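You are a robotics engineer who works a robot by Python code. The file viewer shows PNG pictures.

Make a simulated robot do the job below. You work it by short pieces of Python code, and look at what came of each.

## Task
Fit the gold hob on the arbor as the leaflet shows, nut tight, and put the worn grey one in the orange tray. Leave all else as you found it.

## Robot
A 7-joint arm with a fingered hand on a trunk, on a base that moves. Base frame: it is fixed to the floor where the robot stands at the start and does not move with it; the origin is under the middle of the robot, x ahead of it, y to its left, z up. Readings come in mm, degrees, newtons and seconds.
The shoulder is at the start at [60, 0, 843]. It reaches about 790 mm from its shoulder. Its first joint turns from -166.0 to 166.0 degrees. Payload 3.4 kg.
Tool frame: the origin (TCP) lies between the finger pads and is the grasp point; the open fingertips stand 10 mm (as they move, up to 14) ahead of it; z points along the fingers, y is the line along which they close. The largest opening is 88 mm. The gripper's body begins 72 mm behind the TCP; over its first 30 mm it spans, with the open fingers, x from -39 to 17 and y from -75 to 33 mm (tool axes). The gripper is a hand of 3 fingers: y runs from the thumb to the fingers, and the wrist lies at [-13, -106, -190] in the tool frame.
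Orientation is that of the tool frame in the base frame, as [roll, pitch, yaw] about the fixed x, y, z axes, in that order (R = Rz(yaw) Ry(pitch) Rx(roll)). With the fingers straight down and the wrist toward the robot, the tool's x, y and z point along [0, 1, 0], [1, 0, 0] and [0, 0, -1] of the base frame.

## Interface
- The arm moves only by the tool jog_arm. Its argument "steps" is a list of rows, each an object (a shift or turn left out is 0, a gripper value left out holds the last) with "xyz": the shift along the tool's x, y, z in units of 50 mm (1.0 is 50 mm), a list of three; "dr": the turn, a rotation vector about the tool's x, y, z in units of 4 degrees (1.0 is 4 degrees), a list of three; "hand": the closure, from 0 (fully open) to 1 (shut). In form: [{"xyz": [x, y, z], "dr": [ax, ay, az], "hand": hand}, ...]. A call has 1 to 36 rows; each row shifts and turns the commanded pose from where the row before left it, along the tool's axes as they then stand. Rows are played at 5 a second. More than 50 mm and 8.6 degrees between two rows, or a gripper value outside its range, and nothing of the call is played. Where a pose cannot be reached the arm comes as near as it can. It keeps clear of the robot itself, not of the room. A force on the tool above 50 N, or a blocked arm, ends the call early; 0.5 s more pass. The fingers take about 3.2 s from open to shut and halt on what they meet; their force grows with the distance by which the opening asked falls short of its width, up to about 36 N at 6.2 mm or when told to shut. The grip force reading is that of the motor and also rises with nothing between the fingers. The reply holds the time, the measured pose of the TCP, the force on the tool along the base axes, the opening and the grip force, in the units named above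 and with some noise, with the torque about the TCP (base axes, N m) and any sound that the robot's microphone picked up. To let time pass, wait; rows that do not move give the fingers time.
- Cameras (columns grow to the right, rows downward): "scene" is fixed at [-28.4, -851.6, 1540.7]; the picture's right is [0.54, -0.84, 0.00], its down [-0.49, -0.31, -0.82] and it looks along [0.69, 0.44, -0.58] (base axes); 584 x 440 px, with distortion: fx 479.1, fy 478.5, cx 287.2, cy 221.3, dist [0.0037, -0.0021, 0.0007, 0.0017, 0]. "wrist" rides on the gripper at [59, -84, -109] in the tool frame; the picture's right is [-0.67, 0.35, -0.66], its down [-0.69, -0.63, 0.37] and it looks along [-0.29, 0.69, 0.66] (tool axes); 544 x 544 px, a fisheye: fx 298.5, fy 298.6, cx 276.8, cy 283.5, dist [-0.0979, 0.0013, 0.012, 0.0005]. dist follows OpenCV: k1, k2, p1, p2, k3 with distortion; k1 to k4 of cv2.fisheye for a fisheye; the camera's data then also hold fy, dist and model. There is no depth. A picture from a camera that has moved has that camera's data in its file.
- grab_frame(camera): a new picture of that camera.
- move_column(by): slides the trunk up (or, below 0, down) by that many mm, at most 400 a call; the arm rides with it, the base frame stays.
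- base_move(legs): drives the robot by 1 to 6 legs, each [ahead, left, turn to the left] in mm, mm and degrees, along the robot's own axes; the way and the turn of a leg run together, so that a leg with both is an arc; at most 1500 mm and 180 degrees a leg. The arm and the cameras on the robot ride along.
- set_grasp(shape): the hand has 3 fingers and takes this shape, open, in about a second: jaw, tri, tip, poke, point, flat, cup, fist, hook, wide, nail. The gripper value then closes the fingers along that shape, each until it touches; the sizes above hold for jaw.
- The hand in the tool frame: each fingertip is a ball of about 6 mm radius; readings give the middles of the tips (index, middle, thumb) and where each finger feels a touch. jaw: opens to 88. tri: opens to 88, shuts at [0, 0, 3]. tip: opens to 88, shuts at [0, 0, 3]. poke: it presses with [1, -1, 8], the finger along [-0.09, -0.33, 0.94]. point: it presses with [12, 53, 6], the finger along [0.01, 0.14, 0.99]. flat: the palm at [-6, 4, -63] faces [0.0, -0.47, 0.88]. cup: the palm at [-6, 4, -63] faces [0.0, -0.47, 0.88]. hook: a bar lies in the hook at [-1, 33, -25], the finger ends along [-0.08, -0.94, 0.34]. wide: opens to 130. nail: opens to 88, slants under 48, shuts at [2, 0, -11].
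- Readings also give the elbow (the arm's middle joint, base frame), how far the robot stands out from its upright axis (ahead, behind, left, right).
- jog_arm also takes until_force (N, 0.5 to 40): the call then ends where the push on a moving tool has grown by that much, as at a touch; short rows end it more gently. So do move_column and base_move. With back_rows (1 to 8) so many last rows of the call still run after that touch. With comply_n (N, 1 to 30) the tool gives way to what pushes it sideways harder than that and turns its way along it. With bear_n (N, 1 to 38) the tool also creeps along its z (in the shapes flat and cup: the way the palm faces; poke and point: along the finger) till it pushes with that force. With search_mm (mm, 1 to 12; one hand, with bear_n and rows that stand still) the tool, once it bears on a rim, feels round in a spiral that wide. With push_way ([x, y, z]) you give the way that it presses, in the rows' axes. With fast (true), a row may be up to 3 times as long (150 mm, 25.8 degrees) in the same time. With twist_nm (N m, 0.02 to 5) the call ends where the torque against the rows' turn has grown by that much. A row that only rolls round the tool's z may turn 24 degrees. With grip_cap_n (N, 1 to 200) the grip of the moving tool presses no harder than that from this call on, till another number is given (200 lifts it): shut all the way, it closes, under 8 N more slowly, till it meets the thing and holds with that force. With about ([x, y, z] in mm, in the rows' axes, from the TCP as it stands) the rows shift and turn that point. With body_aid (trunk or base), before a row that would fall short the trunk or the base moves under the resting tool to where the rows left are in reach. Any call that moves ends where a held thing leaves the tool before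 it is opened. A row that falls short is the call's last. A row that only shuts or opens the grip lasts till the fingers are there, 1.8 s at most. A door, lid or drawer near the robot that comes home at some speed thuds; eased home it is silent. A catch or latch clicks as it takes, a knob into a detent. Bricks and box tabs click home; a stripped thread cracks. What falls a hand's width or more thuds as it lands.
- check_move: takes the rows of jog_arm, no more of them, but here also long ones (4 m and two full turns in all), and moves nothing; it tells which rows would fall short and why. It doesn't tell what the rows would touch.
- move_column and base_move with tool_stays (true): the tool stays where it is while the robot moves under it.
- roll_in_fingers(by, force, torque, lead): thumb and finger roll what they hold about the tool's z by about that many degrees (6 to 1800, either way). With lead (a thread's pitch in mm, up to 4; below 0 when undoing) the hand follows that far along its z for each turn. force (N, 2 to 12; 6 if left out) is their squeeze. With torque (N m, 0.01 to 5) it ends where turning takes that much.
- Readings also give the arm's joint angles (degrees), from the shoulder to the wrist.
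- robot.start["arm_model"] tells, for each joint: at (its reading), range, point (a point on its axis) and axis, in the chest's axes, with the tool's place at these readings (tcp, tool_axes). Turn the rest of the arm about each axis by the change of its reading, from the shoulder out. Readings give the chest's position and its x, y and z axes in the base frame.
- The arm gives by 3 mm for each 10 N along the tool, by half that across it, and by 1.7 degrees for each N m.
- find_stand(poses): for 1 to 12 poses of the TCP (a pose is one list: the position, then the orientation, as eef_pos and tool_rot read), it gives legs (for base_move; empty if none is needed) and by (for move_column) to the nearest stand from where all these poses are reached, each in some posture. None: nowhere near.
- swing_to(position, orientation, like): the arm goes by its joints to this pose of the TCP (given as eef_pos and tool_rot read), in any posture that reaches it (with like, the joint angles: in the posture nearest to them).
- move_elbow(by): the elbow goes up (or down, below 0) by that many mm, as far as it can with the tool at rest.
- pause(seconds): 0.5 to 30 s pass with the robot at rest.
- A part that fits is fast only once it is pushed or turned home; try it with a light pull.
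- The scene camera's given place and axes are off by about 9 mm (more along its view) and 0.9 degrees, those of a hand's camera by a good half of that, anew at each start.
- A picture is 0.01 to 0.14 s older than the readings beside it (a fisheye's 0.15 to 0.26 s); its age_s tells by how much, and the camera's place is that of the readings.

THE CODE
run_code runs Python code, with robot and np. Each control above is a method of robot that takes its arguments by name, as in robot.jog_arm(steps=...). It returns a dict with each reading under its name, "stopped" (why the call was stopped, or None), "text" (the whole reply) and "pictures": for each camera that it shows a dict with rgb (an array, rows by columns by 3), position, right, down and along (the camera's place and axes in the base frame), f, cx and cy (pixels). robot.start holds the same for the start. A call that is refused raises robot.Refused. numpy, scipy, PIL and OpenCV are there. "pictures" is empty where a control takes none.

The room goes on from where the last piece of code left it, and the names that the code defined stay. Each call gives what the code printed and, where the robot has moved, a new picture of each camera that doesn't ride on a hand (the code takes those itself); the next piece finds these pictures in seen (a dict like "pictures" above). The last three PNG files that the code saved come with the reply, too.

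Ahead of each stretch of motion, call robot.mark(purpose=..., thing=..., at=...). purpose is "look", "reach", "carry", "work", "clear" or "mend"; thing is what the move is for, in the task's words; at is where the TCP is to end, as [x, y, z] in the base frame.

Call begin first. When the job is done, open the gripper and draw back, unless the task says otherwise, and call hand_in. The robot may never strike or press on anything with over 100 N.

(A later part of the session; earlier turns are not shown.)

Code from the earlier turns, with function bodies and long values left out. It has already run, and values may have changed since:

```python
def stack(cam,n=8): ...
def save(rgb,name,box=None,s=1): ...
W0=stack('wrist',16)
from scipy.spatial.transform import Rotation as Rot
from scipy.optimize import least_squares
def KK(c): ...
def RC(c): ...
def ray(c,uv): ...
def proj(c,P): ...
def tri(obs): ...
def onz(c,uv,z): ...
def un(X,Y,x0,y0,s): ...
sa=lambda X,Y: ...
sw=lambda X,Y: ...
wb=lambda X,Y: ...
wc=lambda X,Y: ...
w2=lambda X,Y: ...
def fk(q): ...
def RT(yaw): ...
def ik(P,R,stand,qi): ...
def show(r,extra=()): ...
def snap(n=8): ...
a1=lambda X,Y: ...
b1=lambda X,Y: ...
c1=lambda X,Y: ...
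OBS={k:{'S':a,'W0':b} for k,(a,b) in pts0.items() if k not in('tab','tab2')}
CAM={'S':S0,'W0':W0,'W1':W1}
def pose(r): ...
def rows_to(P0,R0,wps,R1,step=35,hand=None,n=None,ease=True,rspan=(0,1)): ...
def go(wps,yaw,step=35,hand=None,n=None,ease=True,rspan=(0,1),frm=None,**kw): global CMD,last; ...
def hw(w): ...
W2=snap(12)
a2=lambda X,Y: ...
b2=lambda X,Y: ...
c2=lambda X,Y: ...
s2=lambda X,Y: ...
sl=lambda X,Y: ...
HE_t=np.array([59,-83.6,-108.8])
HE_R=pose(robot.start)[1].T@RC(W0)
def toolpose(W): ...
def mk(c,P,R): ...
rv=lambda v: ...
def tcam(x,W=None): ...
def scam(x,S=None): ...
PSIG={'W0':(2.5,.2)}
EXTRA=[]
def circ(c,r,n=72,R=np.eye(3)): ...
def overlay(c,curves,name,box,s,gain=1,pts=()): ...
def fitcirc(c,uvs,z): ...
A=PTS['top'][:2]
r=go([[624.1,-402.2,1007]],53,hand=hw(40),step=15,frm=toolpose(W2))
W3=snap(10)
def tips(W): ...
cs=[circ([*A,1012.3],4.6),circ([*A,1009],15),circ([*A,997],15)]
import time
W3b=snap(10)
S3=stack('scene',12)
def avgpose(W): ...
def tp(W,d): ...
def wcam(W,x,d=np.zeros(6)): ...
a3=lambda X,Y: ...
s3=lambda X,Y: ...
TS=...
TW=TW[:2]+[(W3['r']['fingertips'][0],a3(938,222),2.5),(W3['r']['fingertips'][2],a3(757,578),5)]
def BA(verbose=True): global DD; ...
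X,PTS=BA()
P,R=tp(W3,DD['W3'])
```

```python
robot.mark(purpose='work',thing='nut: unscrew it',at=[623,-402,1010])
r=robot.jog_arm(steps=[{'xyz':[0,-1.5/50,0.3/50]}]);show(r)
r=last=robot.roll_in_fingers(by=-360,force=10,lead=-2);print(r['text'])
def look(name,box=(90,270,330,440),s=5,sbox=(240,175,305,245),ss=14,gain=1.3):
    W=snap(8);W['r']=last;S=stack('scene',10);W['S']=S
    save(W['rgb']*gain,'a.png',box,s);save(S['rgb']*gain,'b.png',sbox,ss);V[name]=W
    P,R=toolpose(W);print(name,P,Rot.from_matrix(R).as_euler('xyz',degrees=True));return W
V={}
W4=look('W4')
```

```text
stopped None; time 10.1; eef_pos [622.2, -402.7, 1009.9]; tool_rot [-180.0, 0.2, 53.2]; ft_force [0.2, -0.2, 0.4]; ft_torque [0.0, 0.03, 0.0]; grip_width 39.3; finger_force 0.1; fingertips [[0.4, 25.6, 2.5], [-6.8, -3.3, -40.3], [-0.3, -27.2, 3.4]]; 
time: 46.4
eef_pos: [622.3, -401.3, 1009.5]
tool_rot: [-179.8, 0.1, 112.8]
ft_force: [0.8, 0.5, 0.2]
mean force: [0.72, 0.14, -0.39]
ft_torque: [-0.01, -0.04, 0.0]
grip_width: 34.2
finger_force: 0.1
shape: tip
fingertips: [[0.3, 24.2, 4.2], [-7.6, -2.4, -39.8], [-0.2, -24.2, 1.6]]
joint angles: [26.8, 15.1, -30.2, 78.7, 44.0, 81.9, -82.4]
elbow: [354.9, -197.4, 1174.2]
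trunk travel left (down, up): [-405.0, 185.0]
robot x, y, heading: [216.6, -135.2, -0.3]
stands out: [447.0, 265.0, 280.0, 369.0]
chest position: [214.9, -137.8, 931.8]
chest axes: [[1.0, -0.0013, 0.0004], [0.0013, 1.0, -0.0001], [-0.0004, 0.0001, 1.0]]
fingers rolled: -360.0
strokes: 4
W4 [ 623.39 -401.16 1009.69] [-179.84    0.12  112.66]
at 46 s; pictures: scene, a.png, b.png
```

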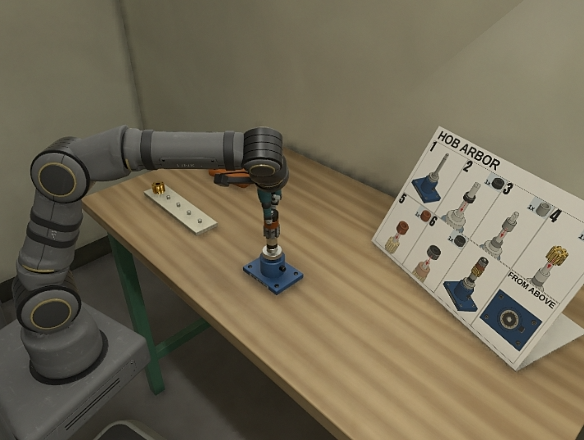

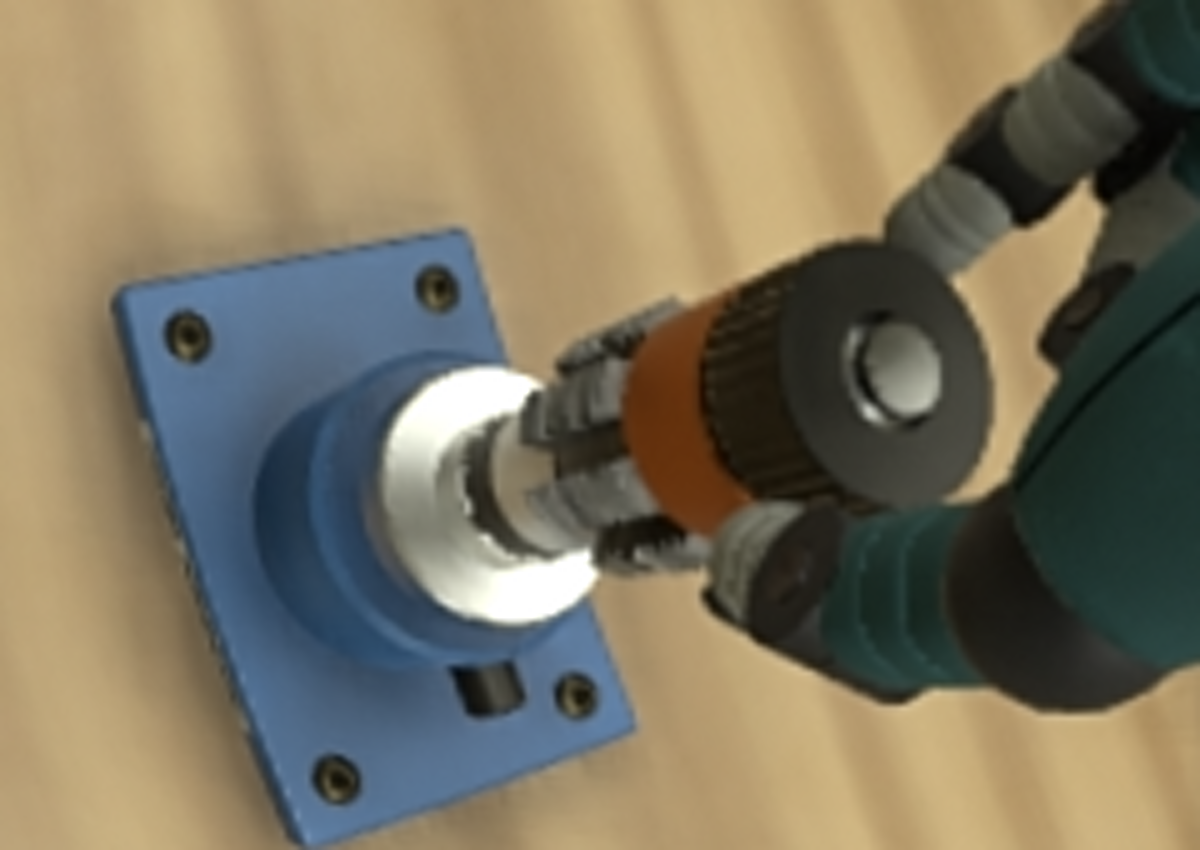

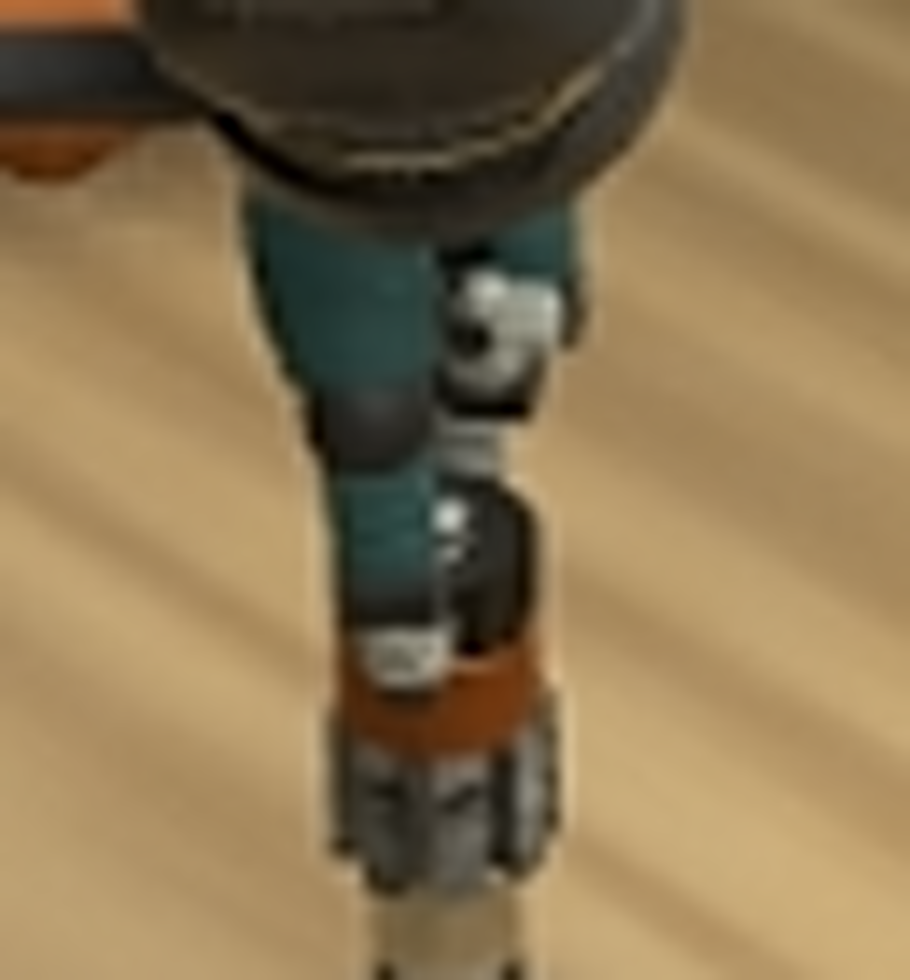

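```python
for k,v in {'top':a3(903,369),'h1':a3(187,336),'h2':a3(337,779),'h3':a3(437,288)}.items(): OBS[k]['W4']=v
OBS['h4']={'S':sa(609,736),'W4':a3(576,695)}
CAM['W4']=W4
TW+=[(W4['r']['fingertips'][0],a3(930,235),2.5)]
X,PTS=BA()
from scipy.ndimage import map_coordinates, gaussian_filter
def edgefit(c,cen,rad,free='xy',arcs=None,srch=4,R=np.eye(3),it=3,chan=None,minc=2,ret=False):
    img=c['rgb'] if chan is None else chan
    img=np.atleast_3d(img)
    p=np.r_[cen,rad].astype(float);idx=['xyzr'.index(k) for k in free]
    an=np.radians(np.arange(0,360,4.)) if arcs is None else np.radians(np.concatenate([np.arange(a,b,3.) for a,b in arcs]))
    U=np.c_[np.cos(an),np.sin(an),0*an]@R.T;T=np.c_[-np.sin(an),np.cos(an),0*an]@R.T
    for k in range(it):
        uv=proj(c,p[:3]+p[3]*U);t=proj(c,p[:3]+p[3]*U+.1*T)-uv;t/=np.linalg.norm(t,axis=1)[:,None];n=np.c_[t[:,1],-t[:,0]]
        sr=srch if k==0 else min(srch,2);s=np.arange(-sr-.5,sr+.51,.1)
        q=uv[:,None]+s[None,:,None]*n[:,None]
        pr=np.stack([map_coordinates(img[...,j],[q[...,1],q[...,0]],order=3) for j in range(img.shape[2])],-1)
        g=np.linalg.norm(pr[:,10:]-pr[:,:-10],axis=-1);j=g.argmax(1);ok=(j>0)&(j<g.shape[1]-1)&(g.max(1)>minc)
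        e=uv+s[5:-5][j][:,None]*n
        def f(x):
            pp=p.copy();pp[idx]=x;return ((proj(c,pp[:3]+pp[3]*U)-e)*n).sum(1)[ok]
        sol=least_squares(f,p[idx],loss='cauchy',f_scale=.4);p[idx]=sol.x
    return p,round(float(np.median(abs(sol.fun))),2),int(ok.sum())
A=PTS['top'][:2]
for w,z in (('W2',-3),('W3',-3),('W4',-1.5)):
    c=wcam(CAM[w],X,DD[w]);P,R=tp(CAM[w],DD[w]);print(w,P,R.T@(PTS['top']-P))
    p=edgefit(c,[*A,PTS['top'][2]+z],14.6,'zr');print(p)
overlay(c,[circ(p[0][:3],p[0][3]),circ(p[0][:3]-[0,0,12],15),circ(PTS['top'],5),circ(p[0][:3],6)],'a.png',(200,300,300,390),10,1.5)
save(W4['rgb'],'w.png',None,2)
```

```text
cost 22.068317146761636 105
he [ 2.66 -1.38 -7.58 -0.35 -0.03 -0.11] [0.77 0.8  0.94 0.14 0.11 0.19]
sc [ 3.96 -2.7  -0.51  0.25 -0.09 -0.02]
{'W0': array([-0.2 , -1.02,  0.27,  0.03, -0.  , -0.02]), 'W1': array([ 0.23,  0.1 , -0.71, -0.01, -0.02,  0.02]), 'W2': array([-1.14, -0.01,  0.49, -0.02, -0.04,  0.02]), 'W3': array([ 0.84,  0.4 , -0.05,  0.01, -0.02, -0.01]), 'W4': array([-0.07, -0.35, -0.02, -0.08,  0.01, -0.03])}
top [ 622.6  -401.54 1013.94] [0.75 0.7  0.91]
h1 [ 605.54 -353.05  862.33] [0.79 0.75 1.18]
h2 [ 585.22 -436.52  862.34] [0.82 0.79 1.2 ]
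p1 [ 678.22 -147.92  866.71] [1.08 1.   1.35]
p2 [691.49 -99.55 866.73] [1.18 1.08 1.36]
p3 [704.66 -50.96 866.56] [1.29 1.21 1.37]
p4 [717.9   -2.61 866.66] [1.41 1.34 1.38]
gold [731.28  45.47 884.57] [1.59 1.5  1.65]
s1 [ 639.92 -168.63  860.45] [1.04 0.97 1.34]
s2 [ 700.09 -184.88  860.41] [1.08 0.97 1.35]
s3 [708.21  81.47 860.4 ] [1.59 1.6  1.39]
t1 [890.21   3.46 877.93] [2.09 1.66 1.83]
t2 [984.83  -2.51 877.85] [2.47 1.84 1.85]
t3 [ 975.89 -136.27  877.81] [2.23 1.6  1.83]
h3 [ 659.84 -366.31  862.42] [0.82 0.76 1.2 ]
s4 [769.42  64.86 860.52] [1.71 1.61 1.38]
l1 [ 970.91 -608.25 1115.03] [2.39 1.82 1.5 ]
l2 [ 842.31 -533.9   855.34] [1.57 1.41 1.73]
h4 [ 639.67 -449.74  861.84] [1.04 0.85 1.57]
W2 [ 619.41 -397.3  1050.16] [-1.67  5.02 36.22]
(array([ 622.6 , -401.54, 1010.07,   14.61]), 0.2, 87)
W3 [ 624.14 -402.92 1008.43] [ 0.17 -2.08 -5.51]
(array([ 622.6 , -401.54, 1010.18,   14.46]), 0.3, 83)
W4 [ 622.77 -401.58 1009.57] [ 0.1  -0.16 -4.37]
(array([ 622.6 , -401.54, 1012.23,   14.49]), 0.21, 85)
at 46 s; pictures: a.png, w.png
```

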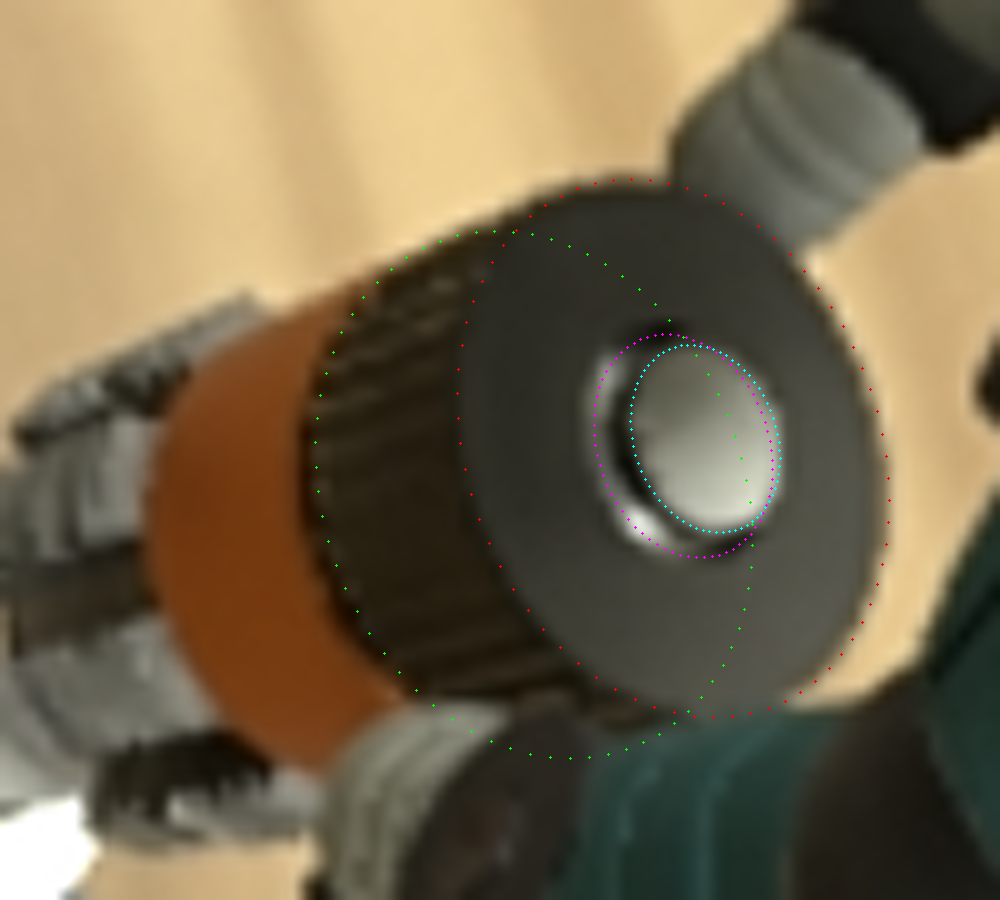

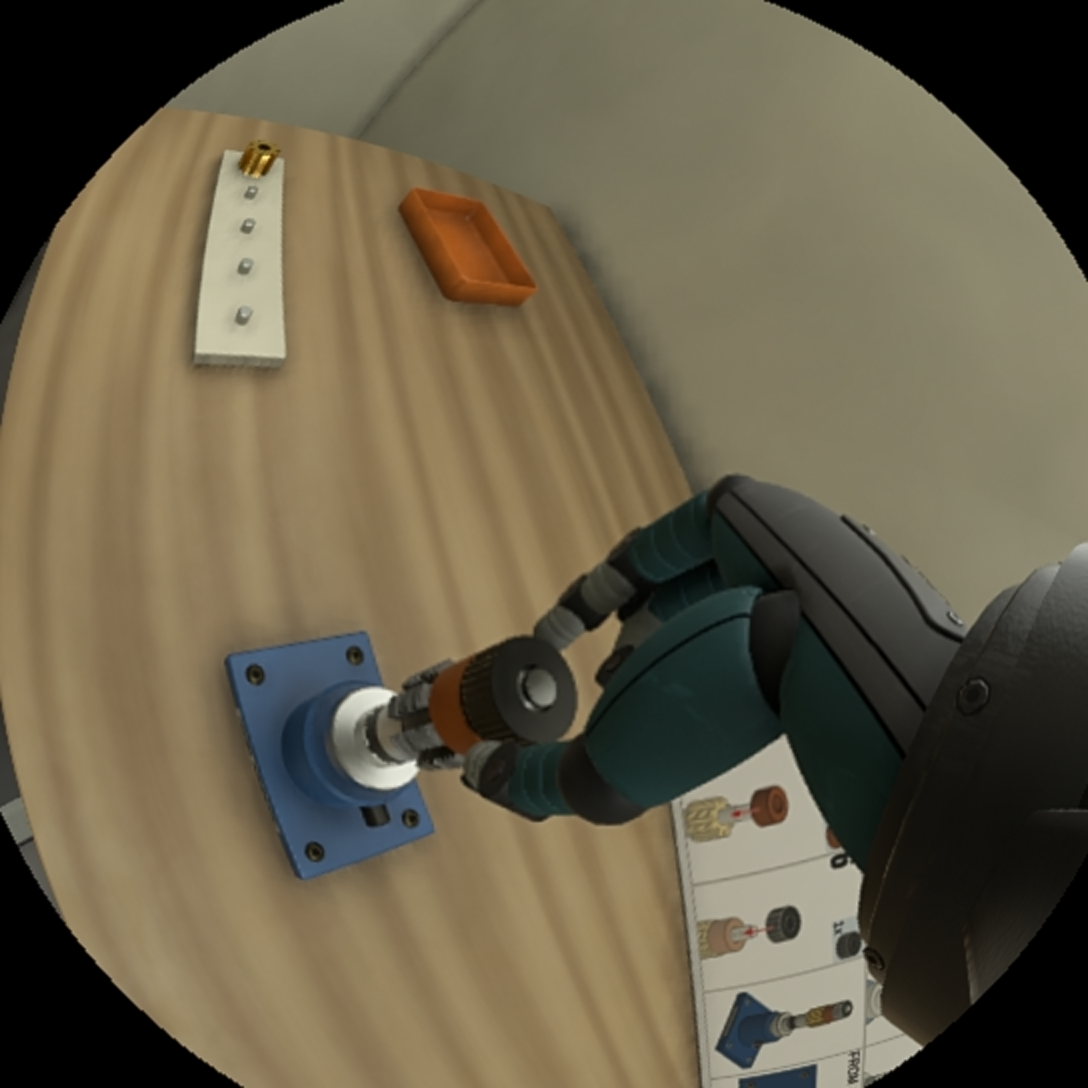

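```python
import datetime;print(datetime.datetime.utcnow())
robot.mark(purpose='work',thing='nut: unscrew it',at=[622.6,-401.5,1016])
r=last=robot.jog_arm(steps=[{'xyz':[0,0,-.15/50],'dr':[0,0,a/4],'hand':hw(39)} for a in (8,18,20,14)]);show(r)
r=last=robot.roll_in_fingers(by=-1080,force=8,lead=-2);print(r['text'])
W5=look('W5');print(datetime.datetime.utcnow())
```

```text
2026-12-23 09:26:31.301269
stopped None; time 48.5; eef_pos [622.2, -401.5, 1010.0]; tool_rot [179.5, 0.0, 52.9]; ft_force [-0.2, 0.2, -0.3]; ft_torque [0.04, -0.03, -0.03]; grip_width 37.8; finger_force 0.1; fingertips [[0.1, 26.1, 4.5], [-7.6, -2.4, -39.8], [-0.3, -26.1, 2.0]]; 
time: 113.4
eef_pos: [621.8, -401.4, 1013.5]
tool_rot: [-179.6, 0.8, 132.5]
ft_force: [-0.5, 0.1, 0.9]
mean force: [0.52, 0.3, 0.01]
ft_torque: [-0.01, 0.01, -0.04]
grip_width: 33.8
finger_force: 0.0
shape: tip
fingertips: [[0.1, 21.8, 3.6], [-7.5, -3.9, -40.6], [-0.2, -22.8, 1.9]]
joint angles: [30.7, 24.4, -30.1, 66.0, 48.4, 97.7, -97.4]
elbow: [384.0, -221.1, 1156.3]
trunk travel left (down, up): [-405.0, 185.0]
robot x, y, heading: [216.6, -135.2, -0.3]
stands out: [444.0, 265.0, 280.0, 399.0]
chest position: [215.0, -137.9, 931.8]
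chest axes: [[1.0, -0.0013, 0.0004], [0.0013, 1.0, 0.0], [-0.0004, 0.0, 1.0]]
fingers rolled: -620.0
strokes: 7
W5 [ 621.79 -401.58 1013.09] [-179.67    0.74  132.44]
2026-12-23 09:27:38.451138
at 113 s; pictures: scene, a.png, b.png
```

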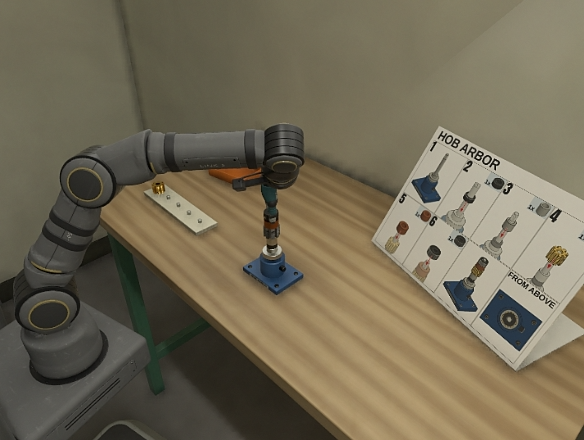

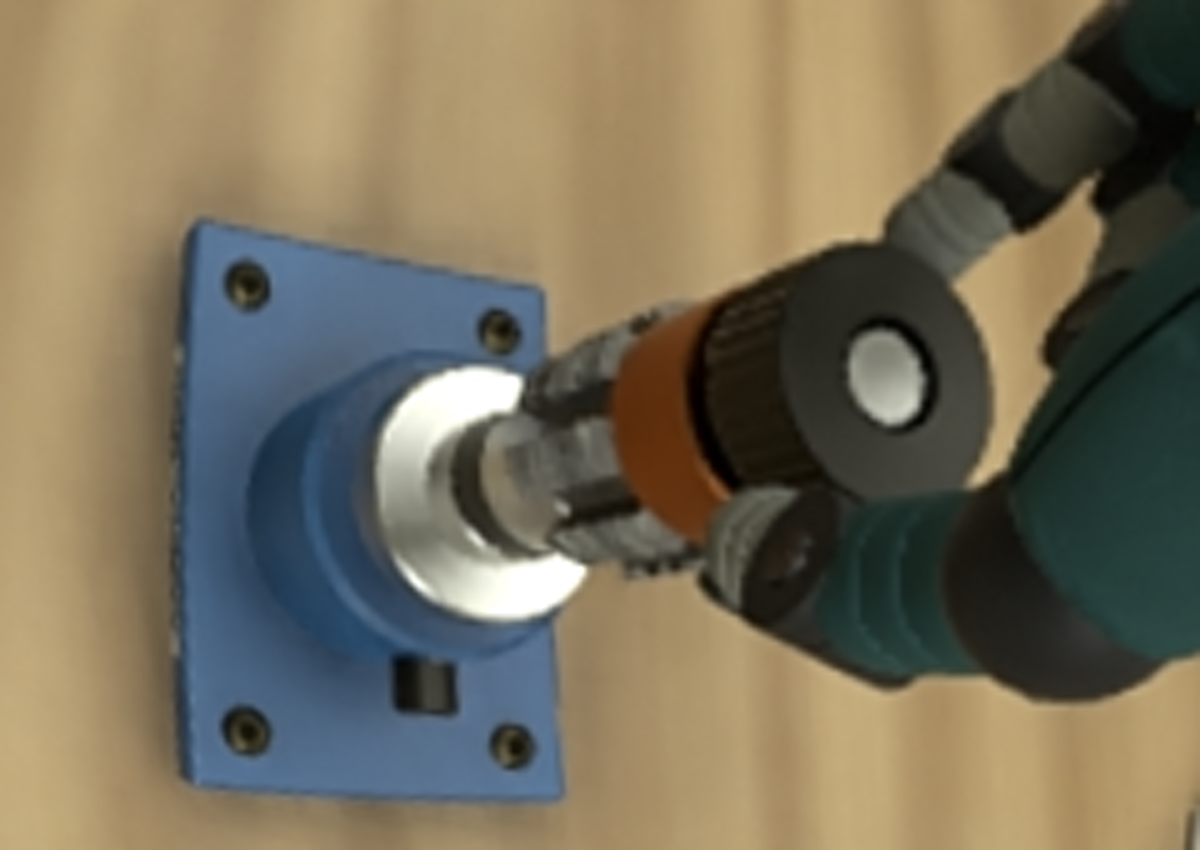

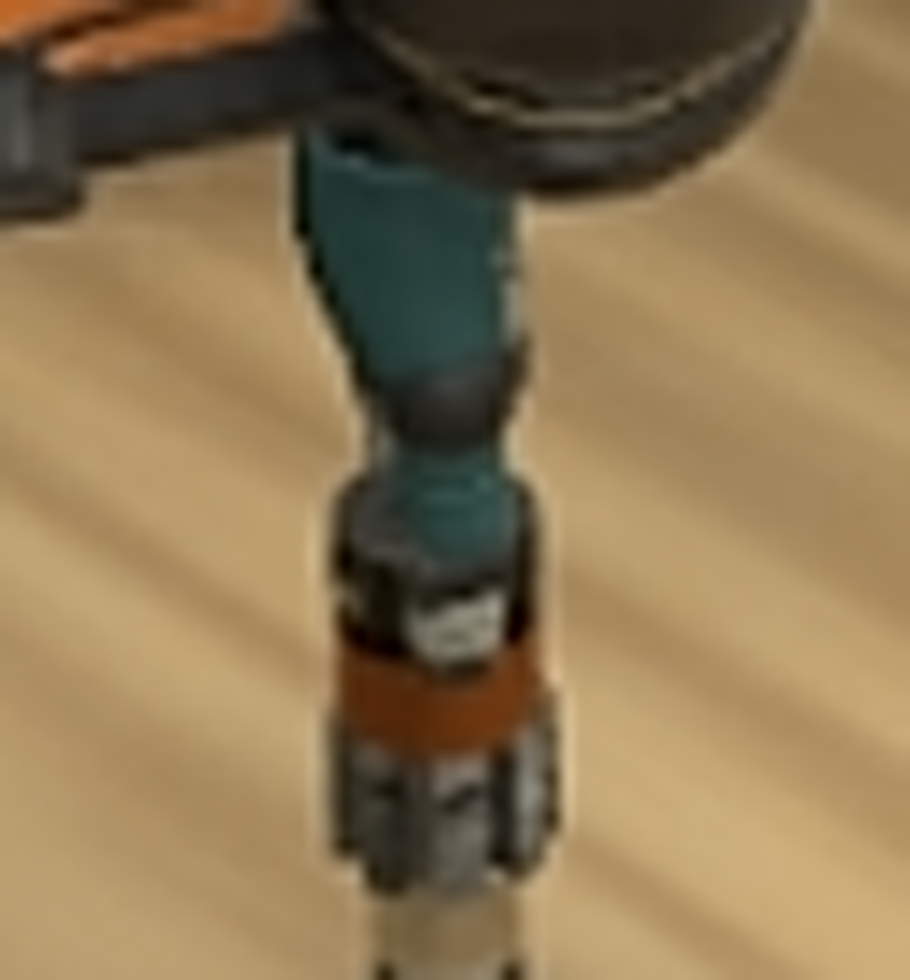

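```python
def screws(c,keys=('h1','h2','h3','h4')):
    o={}
    for k in keys:
        p,e,n=edgefit(c,PTS[k],4.2,'xyr',srch=2.5,chan=c['rgb'][...,2]-c['rgb'][...,0],it=4)
        if e<.3 and n>70 and 3<p[3]<5.5: o[k]=proj(c,p[:3])[0]
    return o
def loc(W,obs=None,keys=('h1','h2','h3','h4'),auto=True):
    o=screws(wcam(W,X),keys) if auto else {}
    if obs: o.update(obs)
    ks=list(o)
    s=least_squares(lambda d:np.r_[((proj(wcam(W,X,d),[PTS[k] for k in ks])-[o[k] for k in ks])/.3).ravel(),d[:3]/.8,d[3:]/.12],np.zeros(6))
    W['d']=s.x;W['o']=o;P,R=tp(W,s.x);print('loc',ks,'d',s.x,'cost',round(s.cost,1),'P',P);return wcam(W,X,s.x),P,R
c,P,R=loc(W5,{'top':a3(886,376)});print(R.T@(PTS['top']-P))
p=edgefit(c,[*A,1015.7],14.5,'zr');print(p,p[0][2]-P[2])
r=last=robot.roll_in_fingers(by=-1080,force=8,lead=-2);print(r['text'])
W6=look('W6')
```

```text
loc ['h1', 'h2', 'h3', 'h4', 'top'] d [ 0.32  0.08 -0.21  0.08 -0.01 -0.01] cost 0.6 P [ 622.11 -401.41 1013.09]
[-0.43  0.27 -0.85]
(array([ 622.6 , -401.54, 1015.03,   14.54]), 0.19, 75) 1.9407086904288917
time: 174.9
eef_pos: [621.6, -399.7, 1021.5]
tool_rot: [179.6, 1.2, 132.1]
ft_force: [0.0, 0.5, -0.8]
ft_torque: [0.01, 0.01, 0.0]
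grip_width: 26.8
finger_force: 3.3
shape: tip
fingertips: [[-0.9, 17.6, 2.7], [-7.5, -3.1, -47.0], [-0.4, -19.8, 2.2]]
touch: [[-1.2, 14.4, 2.8], -, [-1.0, -14.5, 1.7]]
joint angles: [29.6, 23.9, -32.1, 65.6, 49.9, 98.4, -97.1]
elbow: [380.3, -219.6, 1158.6]
trunk travel left (down, up): [-405.0, 185.0]
robot x, y, heading: [216.6, -135.2, -0.3]
stands out: [443.0, 265.0, 280.0, 398.0]
chest position: [215.0, -137.9, 931.8]
chest axes: [[1.0, -0.0013, 0.0003], [0.0013, 1.0, 0.0], [-0.0003, 0.0, 1.0]]
fingers rolled: -540.0
strokes: 7
stopped: it has come off its thread and is still held
W6 [ 620.9  -399.62 1021.85] [179.62   1.32 132.02]
at 175 s; pictures: scene, a.png, b.png
```

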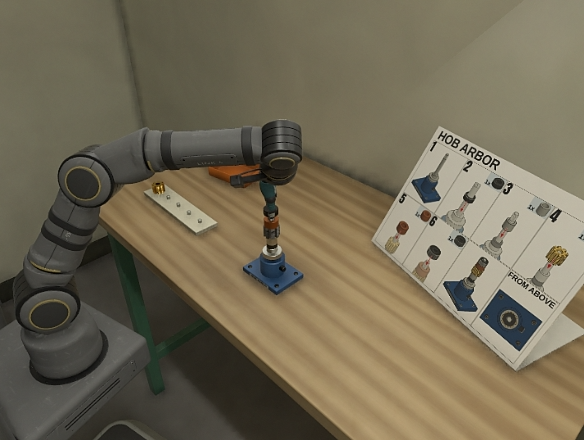

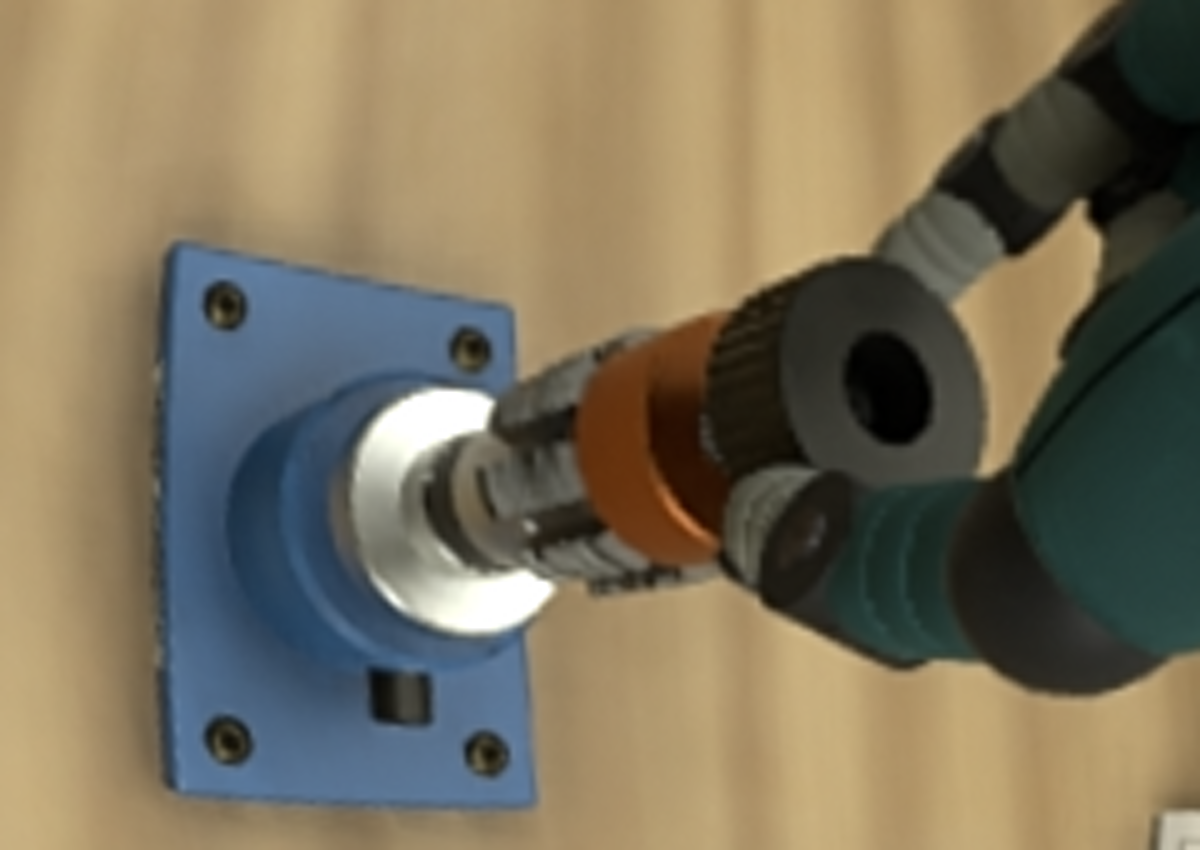

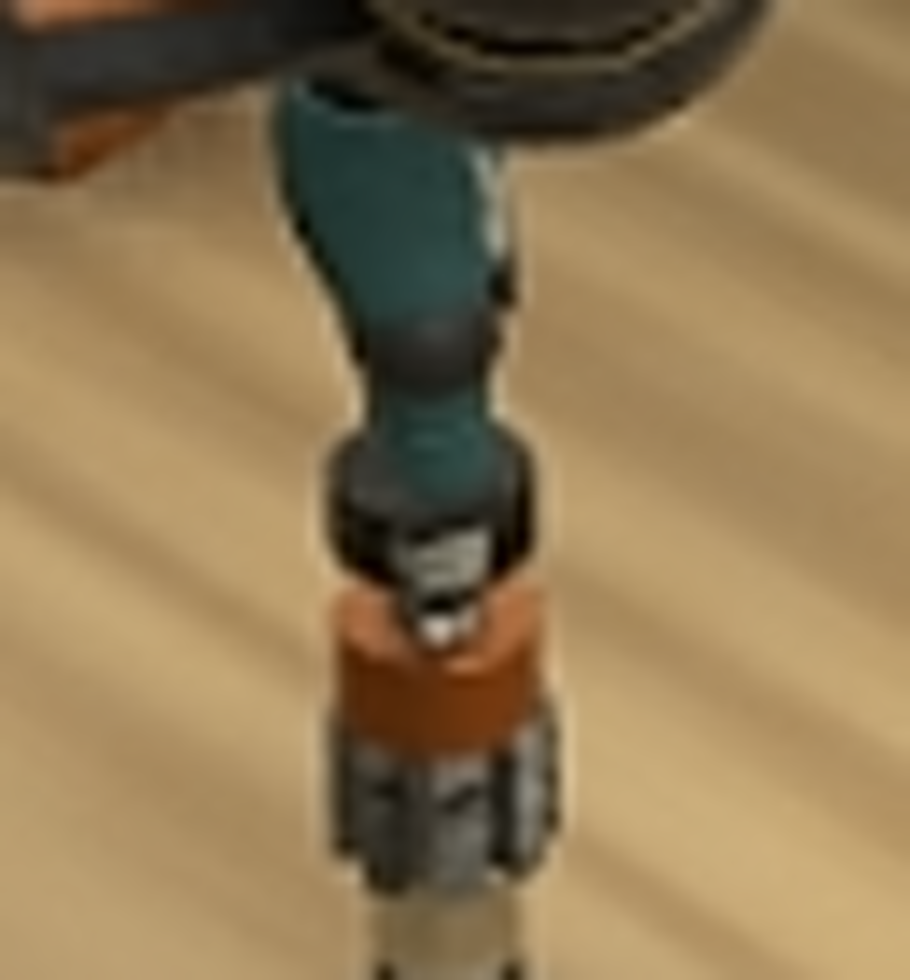

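```python
c,P,R=loc(W6)
TC=lambda W:tcam(X,W)
print('nut in tool',edgefit(TC(W6),[-.7,-.8,-2],14.52,'xyz'),edgefit(TC(W6),[-.7,-.8,-2],6,'xyr'))
robot.mark(purpose='carry',thing='nut to a free peg',at=[678,-148,871])
P0,R0=P,R
rows=rows_to(P0,R0,[P0+[0,0,4]],R0,n=1)+rows_to(P0+[0,0,4],R0,[P0+[0,0,13]],R0,n=1)
rows+=rows_to(P0+[0,0,13],R0,[P0+[2,12,25],[645,-300,1020],[676,-158,915],[678.2,-147.9,890]],RT(90),step=35)
r=last=robot.jog_arm(steps=rows);show(r,['touch','joint angles'])
W7=look('W7',box=(90,200,330,440),s=4.5,sbox=(160,170,235,240))
```

```text
loc ['h1', 'h2', 'h3', 'h4'] d [ 0.78 -0.09  0.12  0.   -0.05 -0.01] cost 0.7 P [ 622.03 -399.75 1021.79]
nut in tool (array([-3.44,  2.97,  3.72, 14.52]), 0.36, 77) (array([-0.71, -1.46, -2.  ,  6.05]), 0.11, 90)
stopped None; time 179.4; eef_pos [678.6, -148.6, 890.6]; tool_rot [179.8, -0.1, 90.2]; ft_force [0.1, 0.6, -0.5]; ft_torque [-0.01, 0.0, -0.04]; grip_width 22.4; finger_force 16.4; fingertips [[2.9, 15.6, 2.1], [-6.7, -0.4, -49.8], [0.5, -17.7, 2.3]]; touch [[2.6, 13.5, 2.8], None, [0.3, -15.1, 2.1]]; joint angles [2.5, -5.8, -2.1, 123.7, 6.7, 25.2, -10.2]; 
W7 [ 677.8  -147.45  889.39] [179.96  -0.06  90.23]
at 179 s; pictures: scene, a.png, b.png
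```

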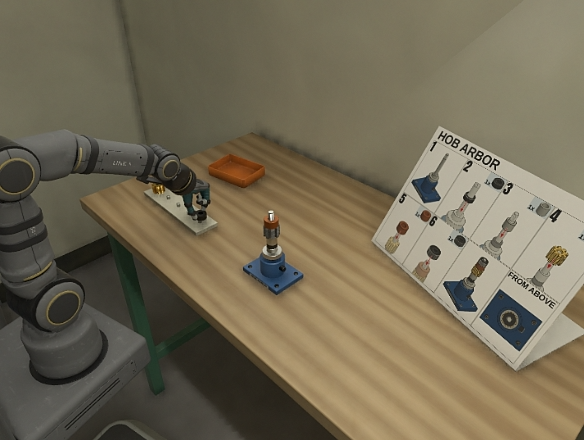

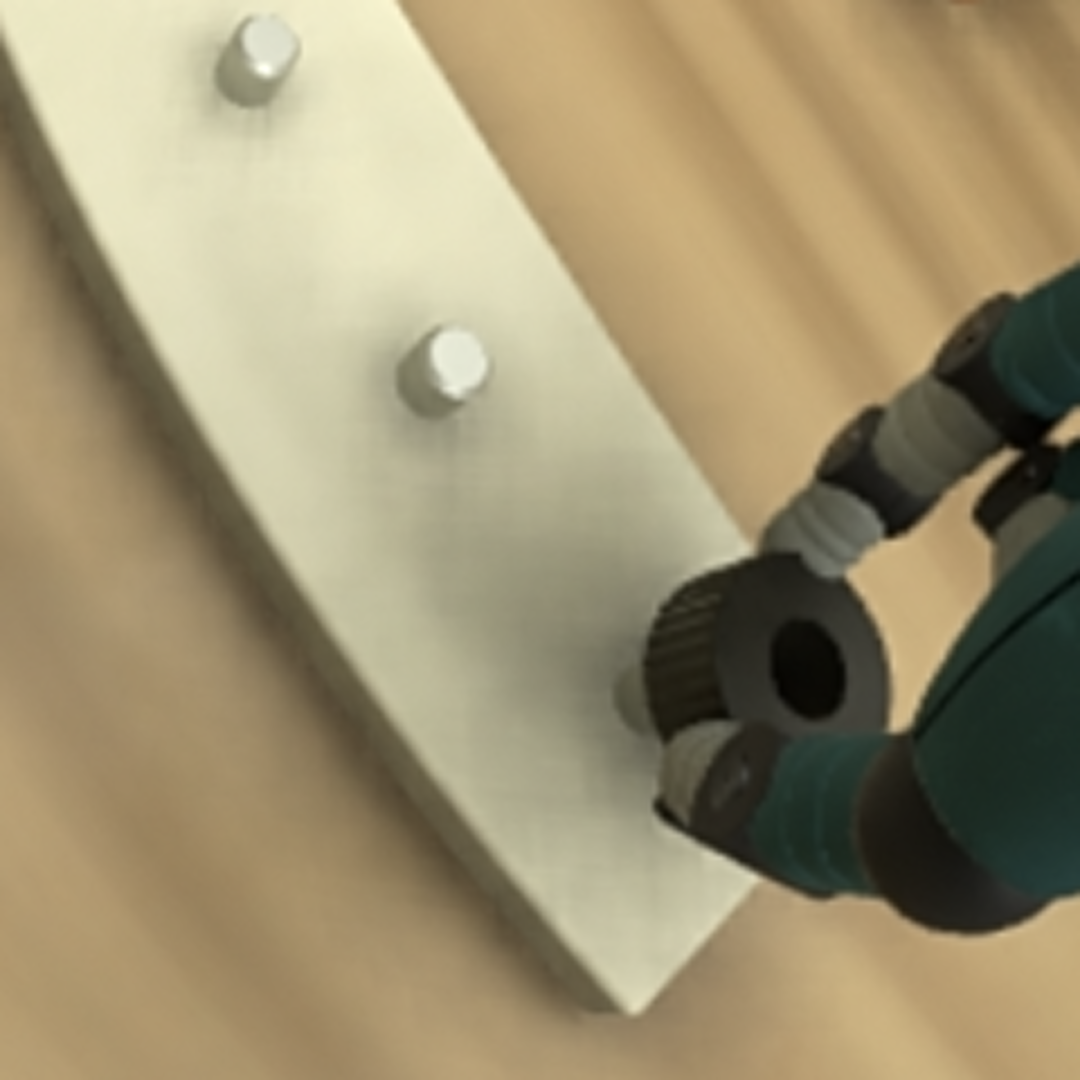

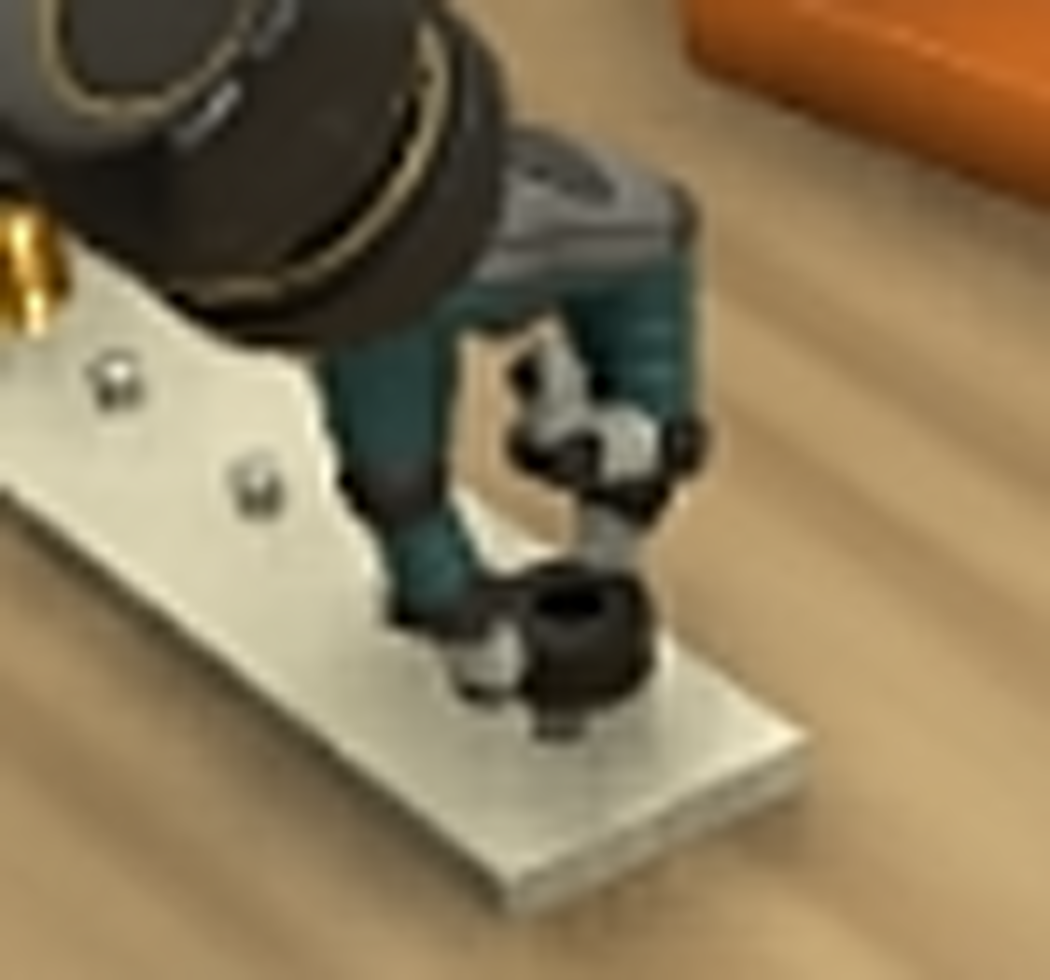

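```python
save(255*(W7['rgb']/255*2.2)**.7,'a.png',(215,305,300,385),12)
save(255*(W7['S']['rgb']/255*2.2)**.7,'b.png',(187,203,215,228),36)
save(W7['rgb'],'w.png',None,2)
```

```text
at 179 s; pictures: a.png, b.png, w.png
```

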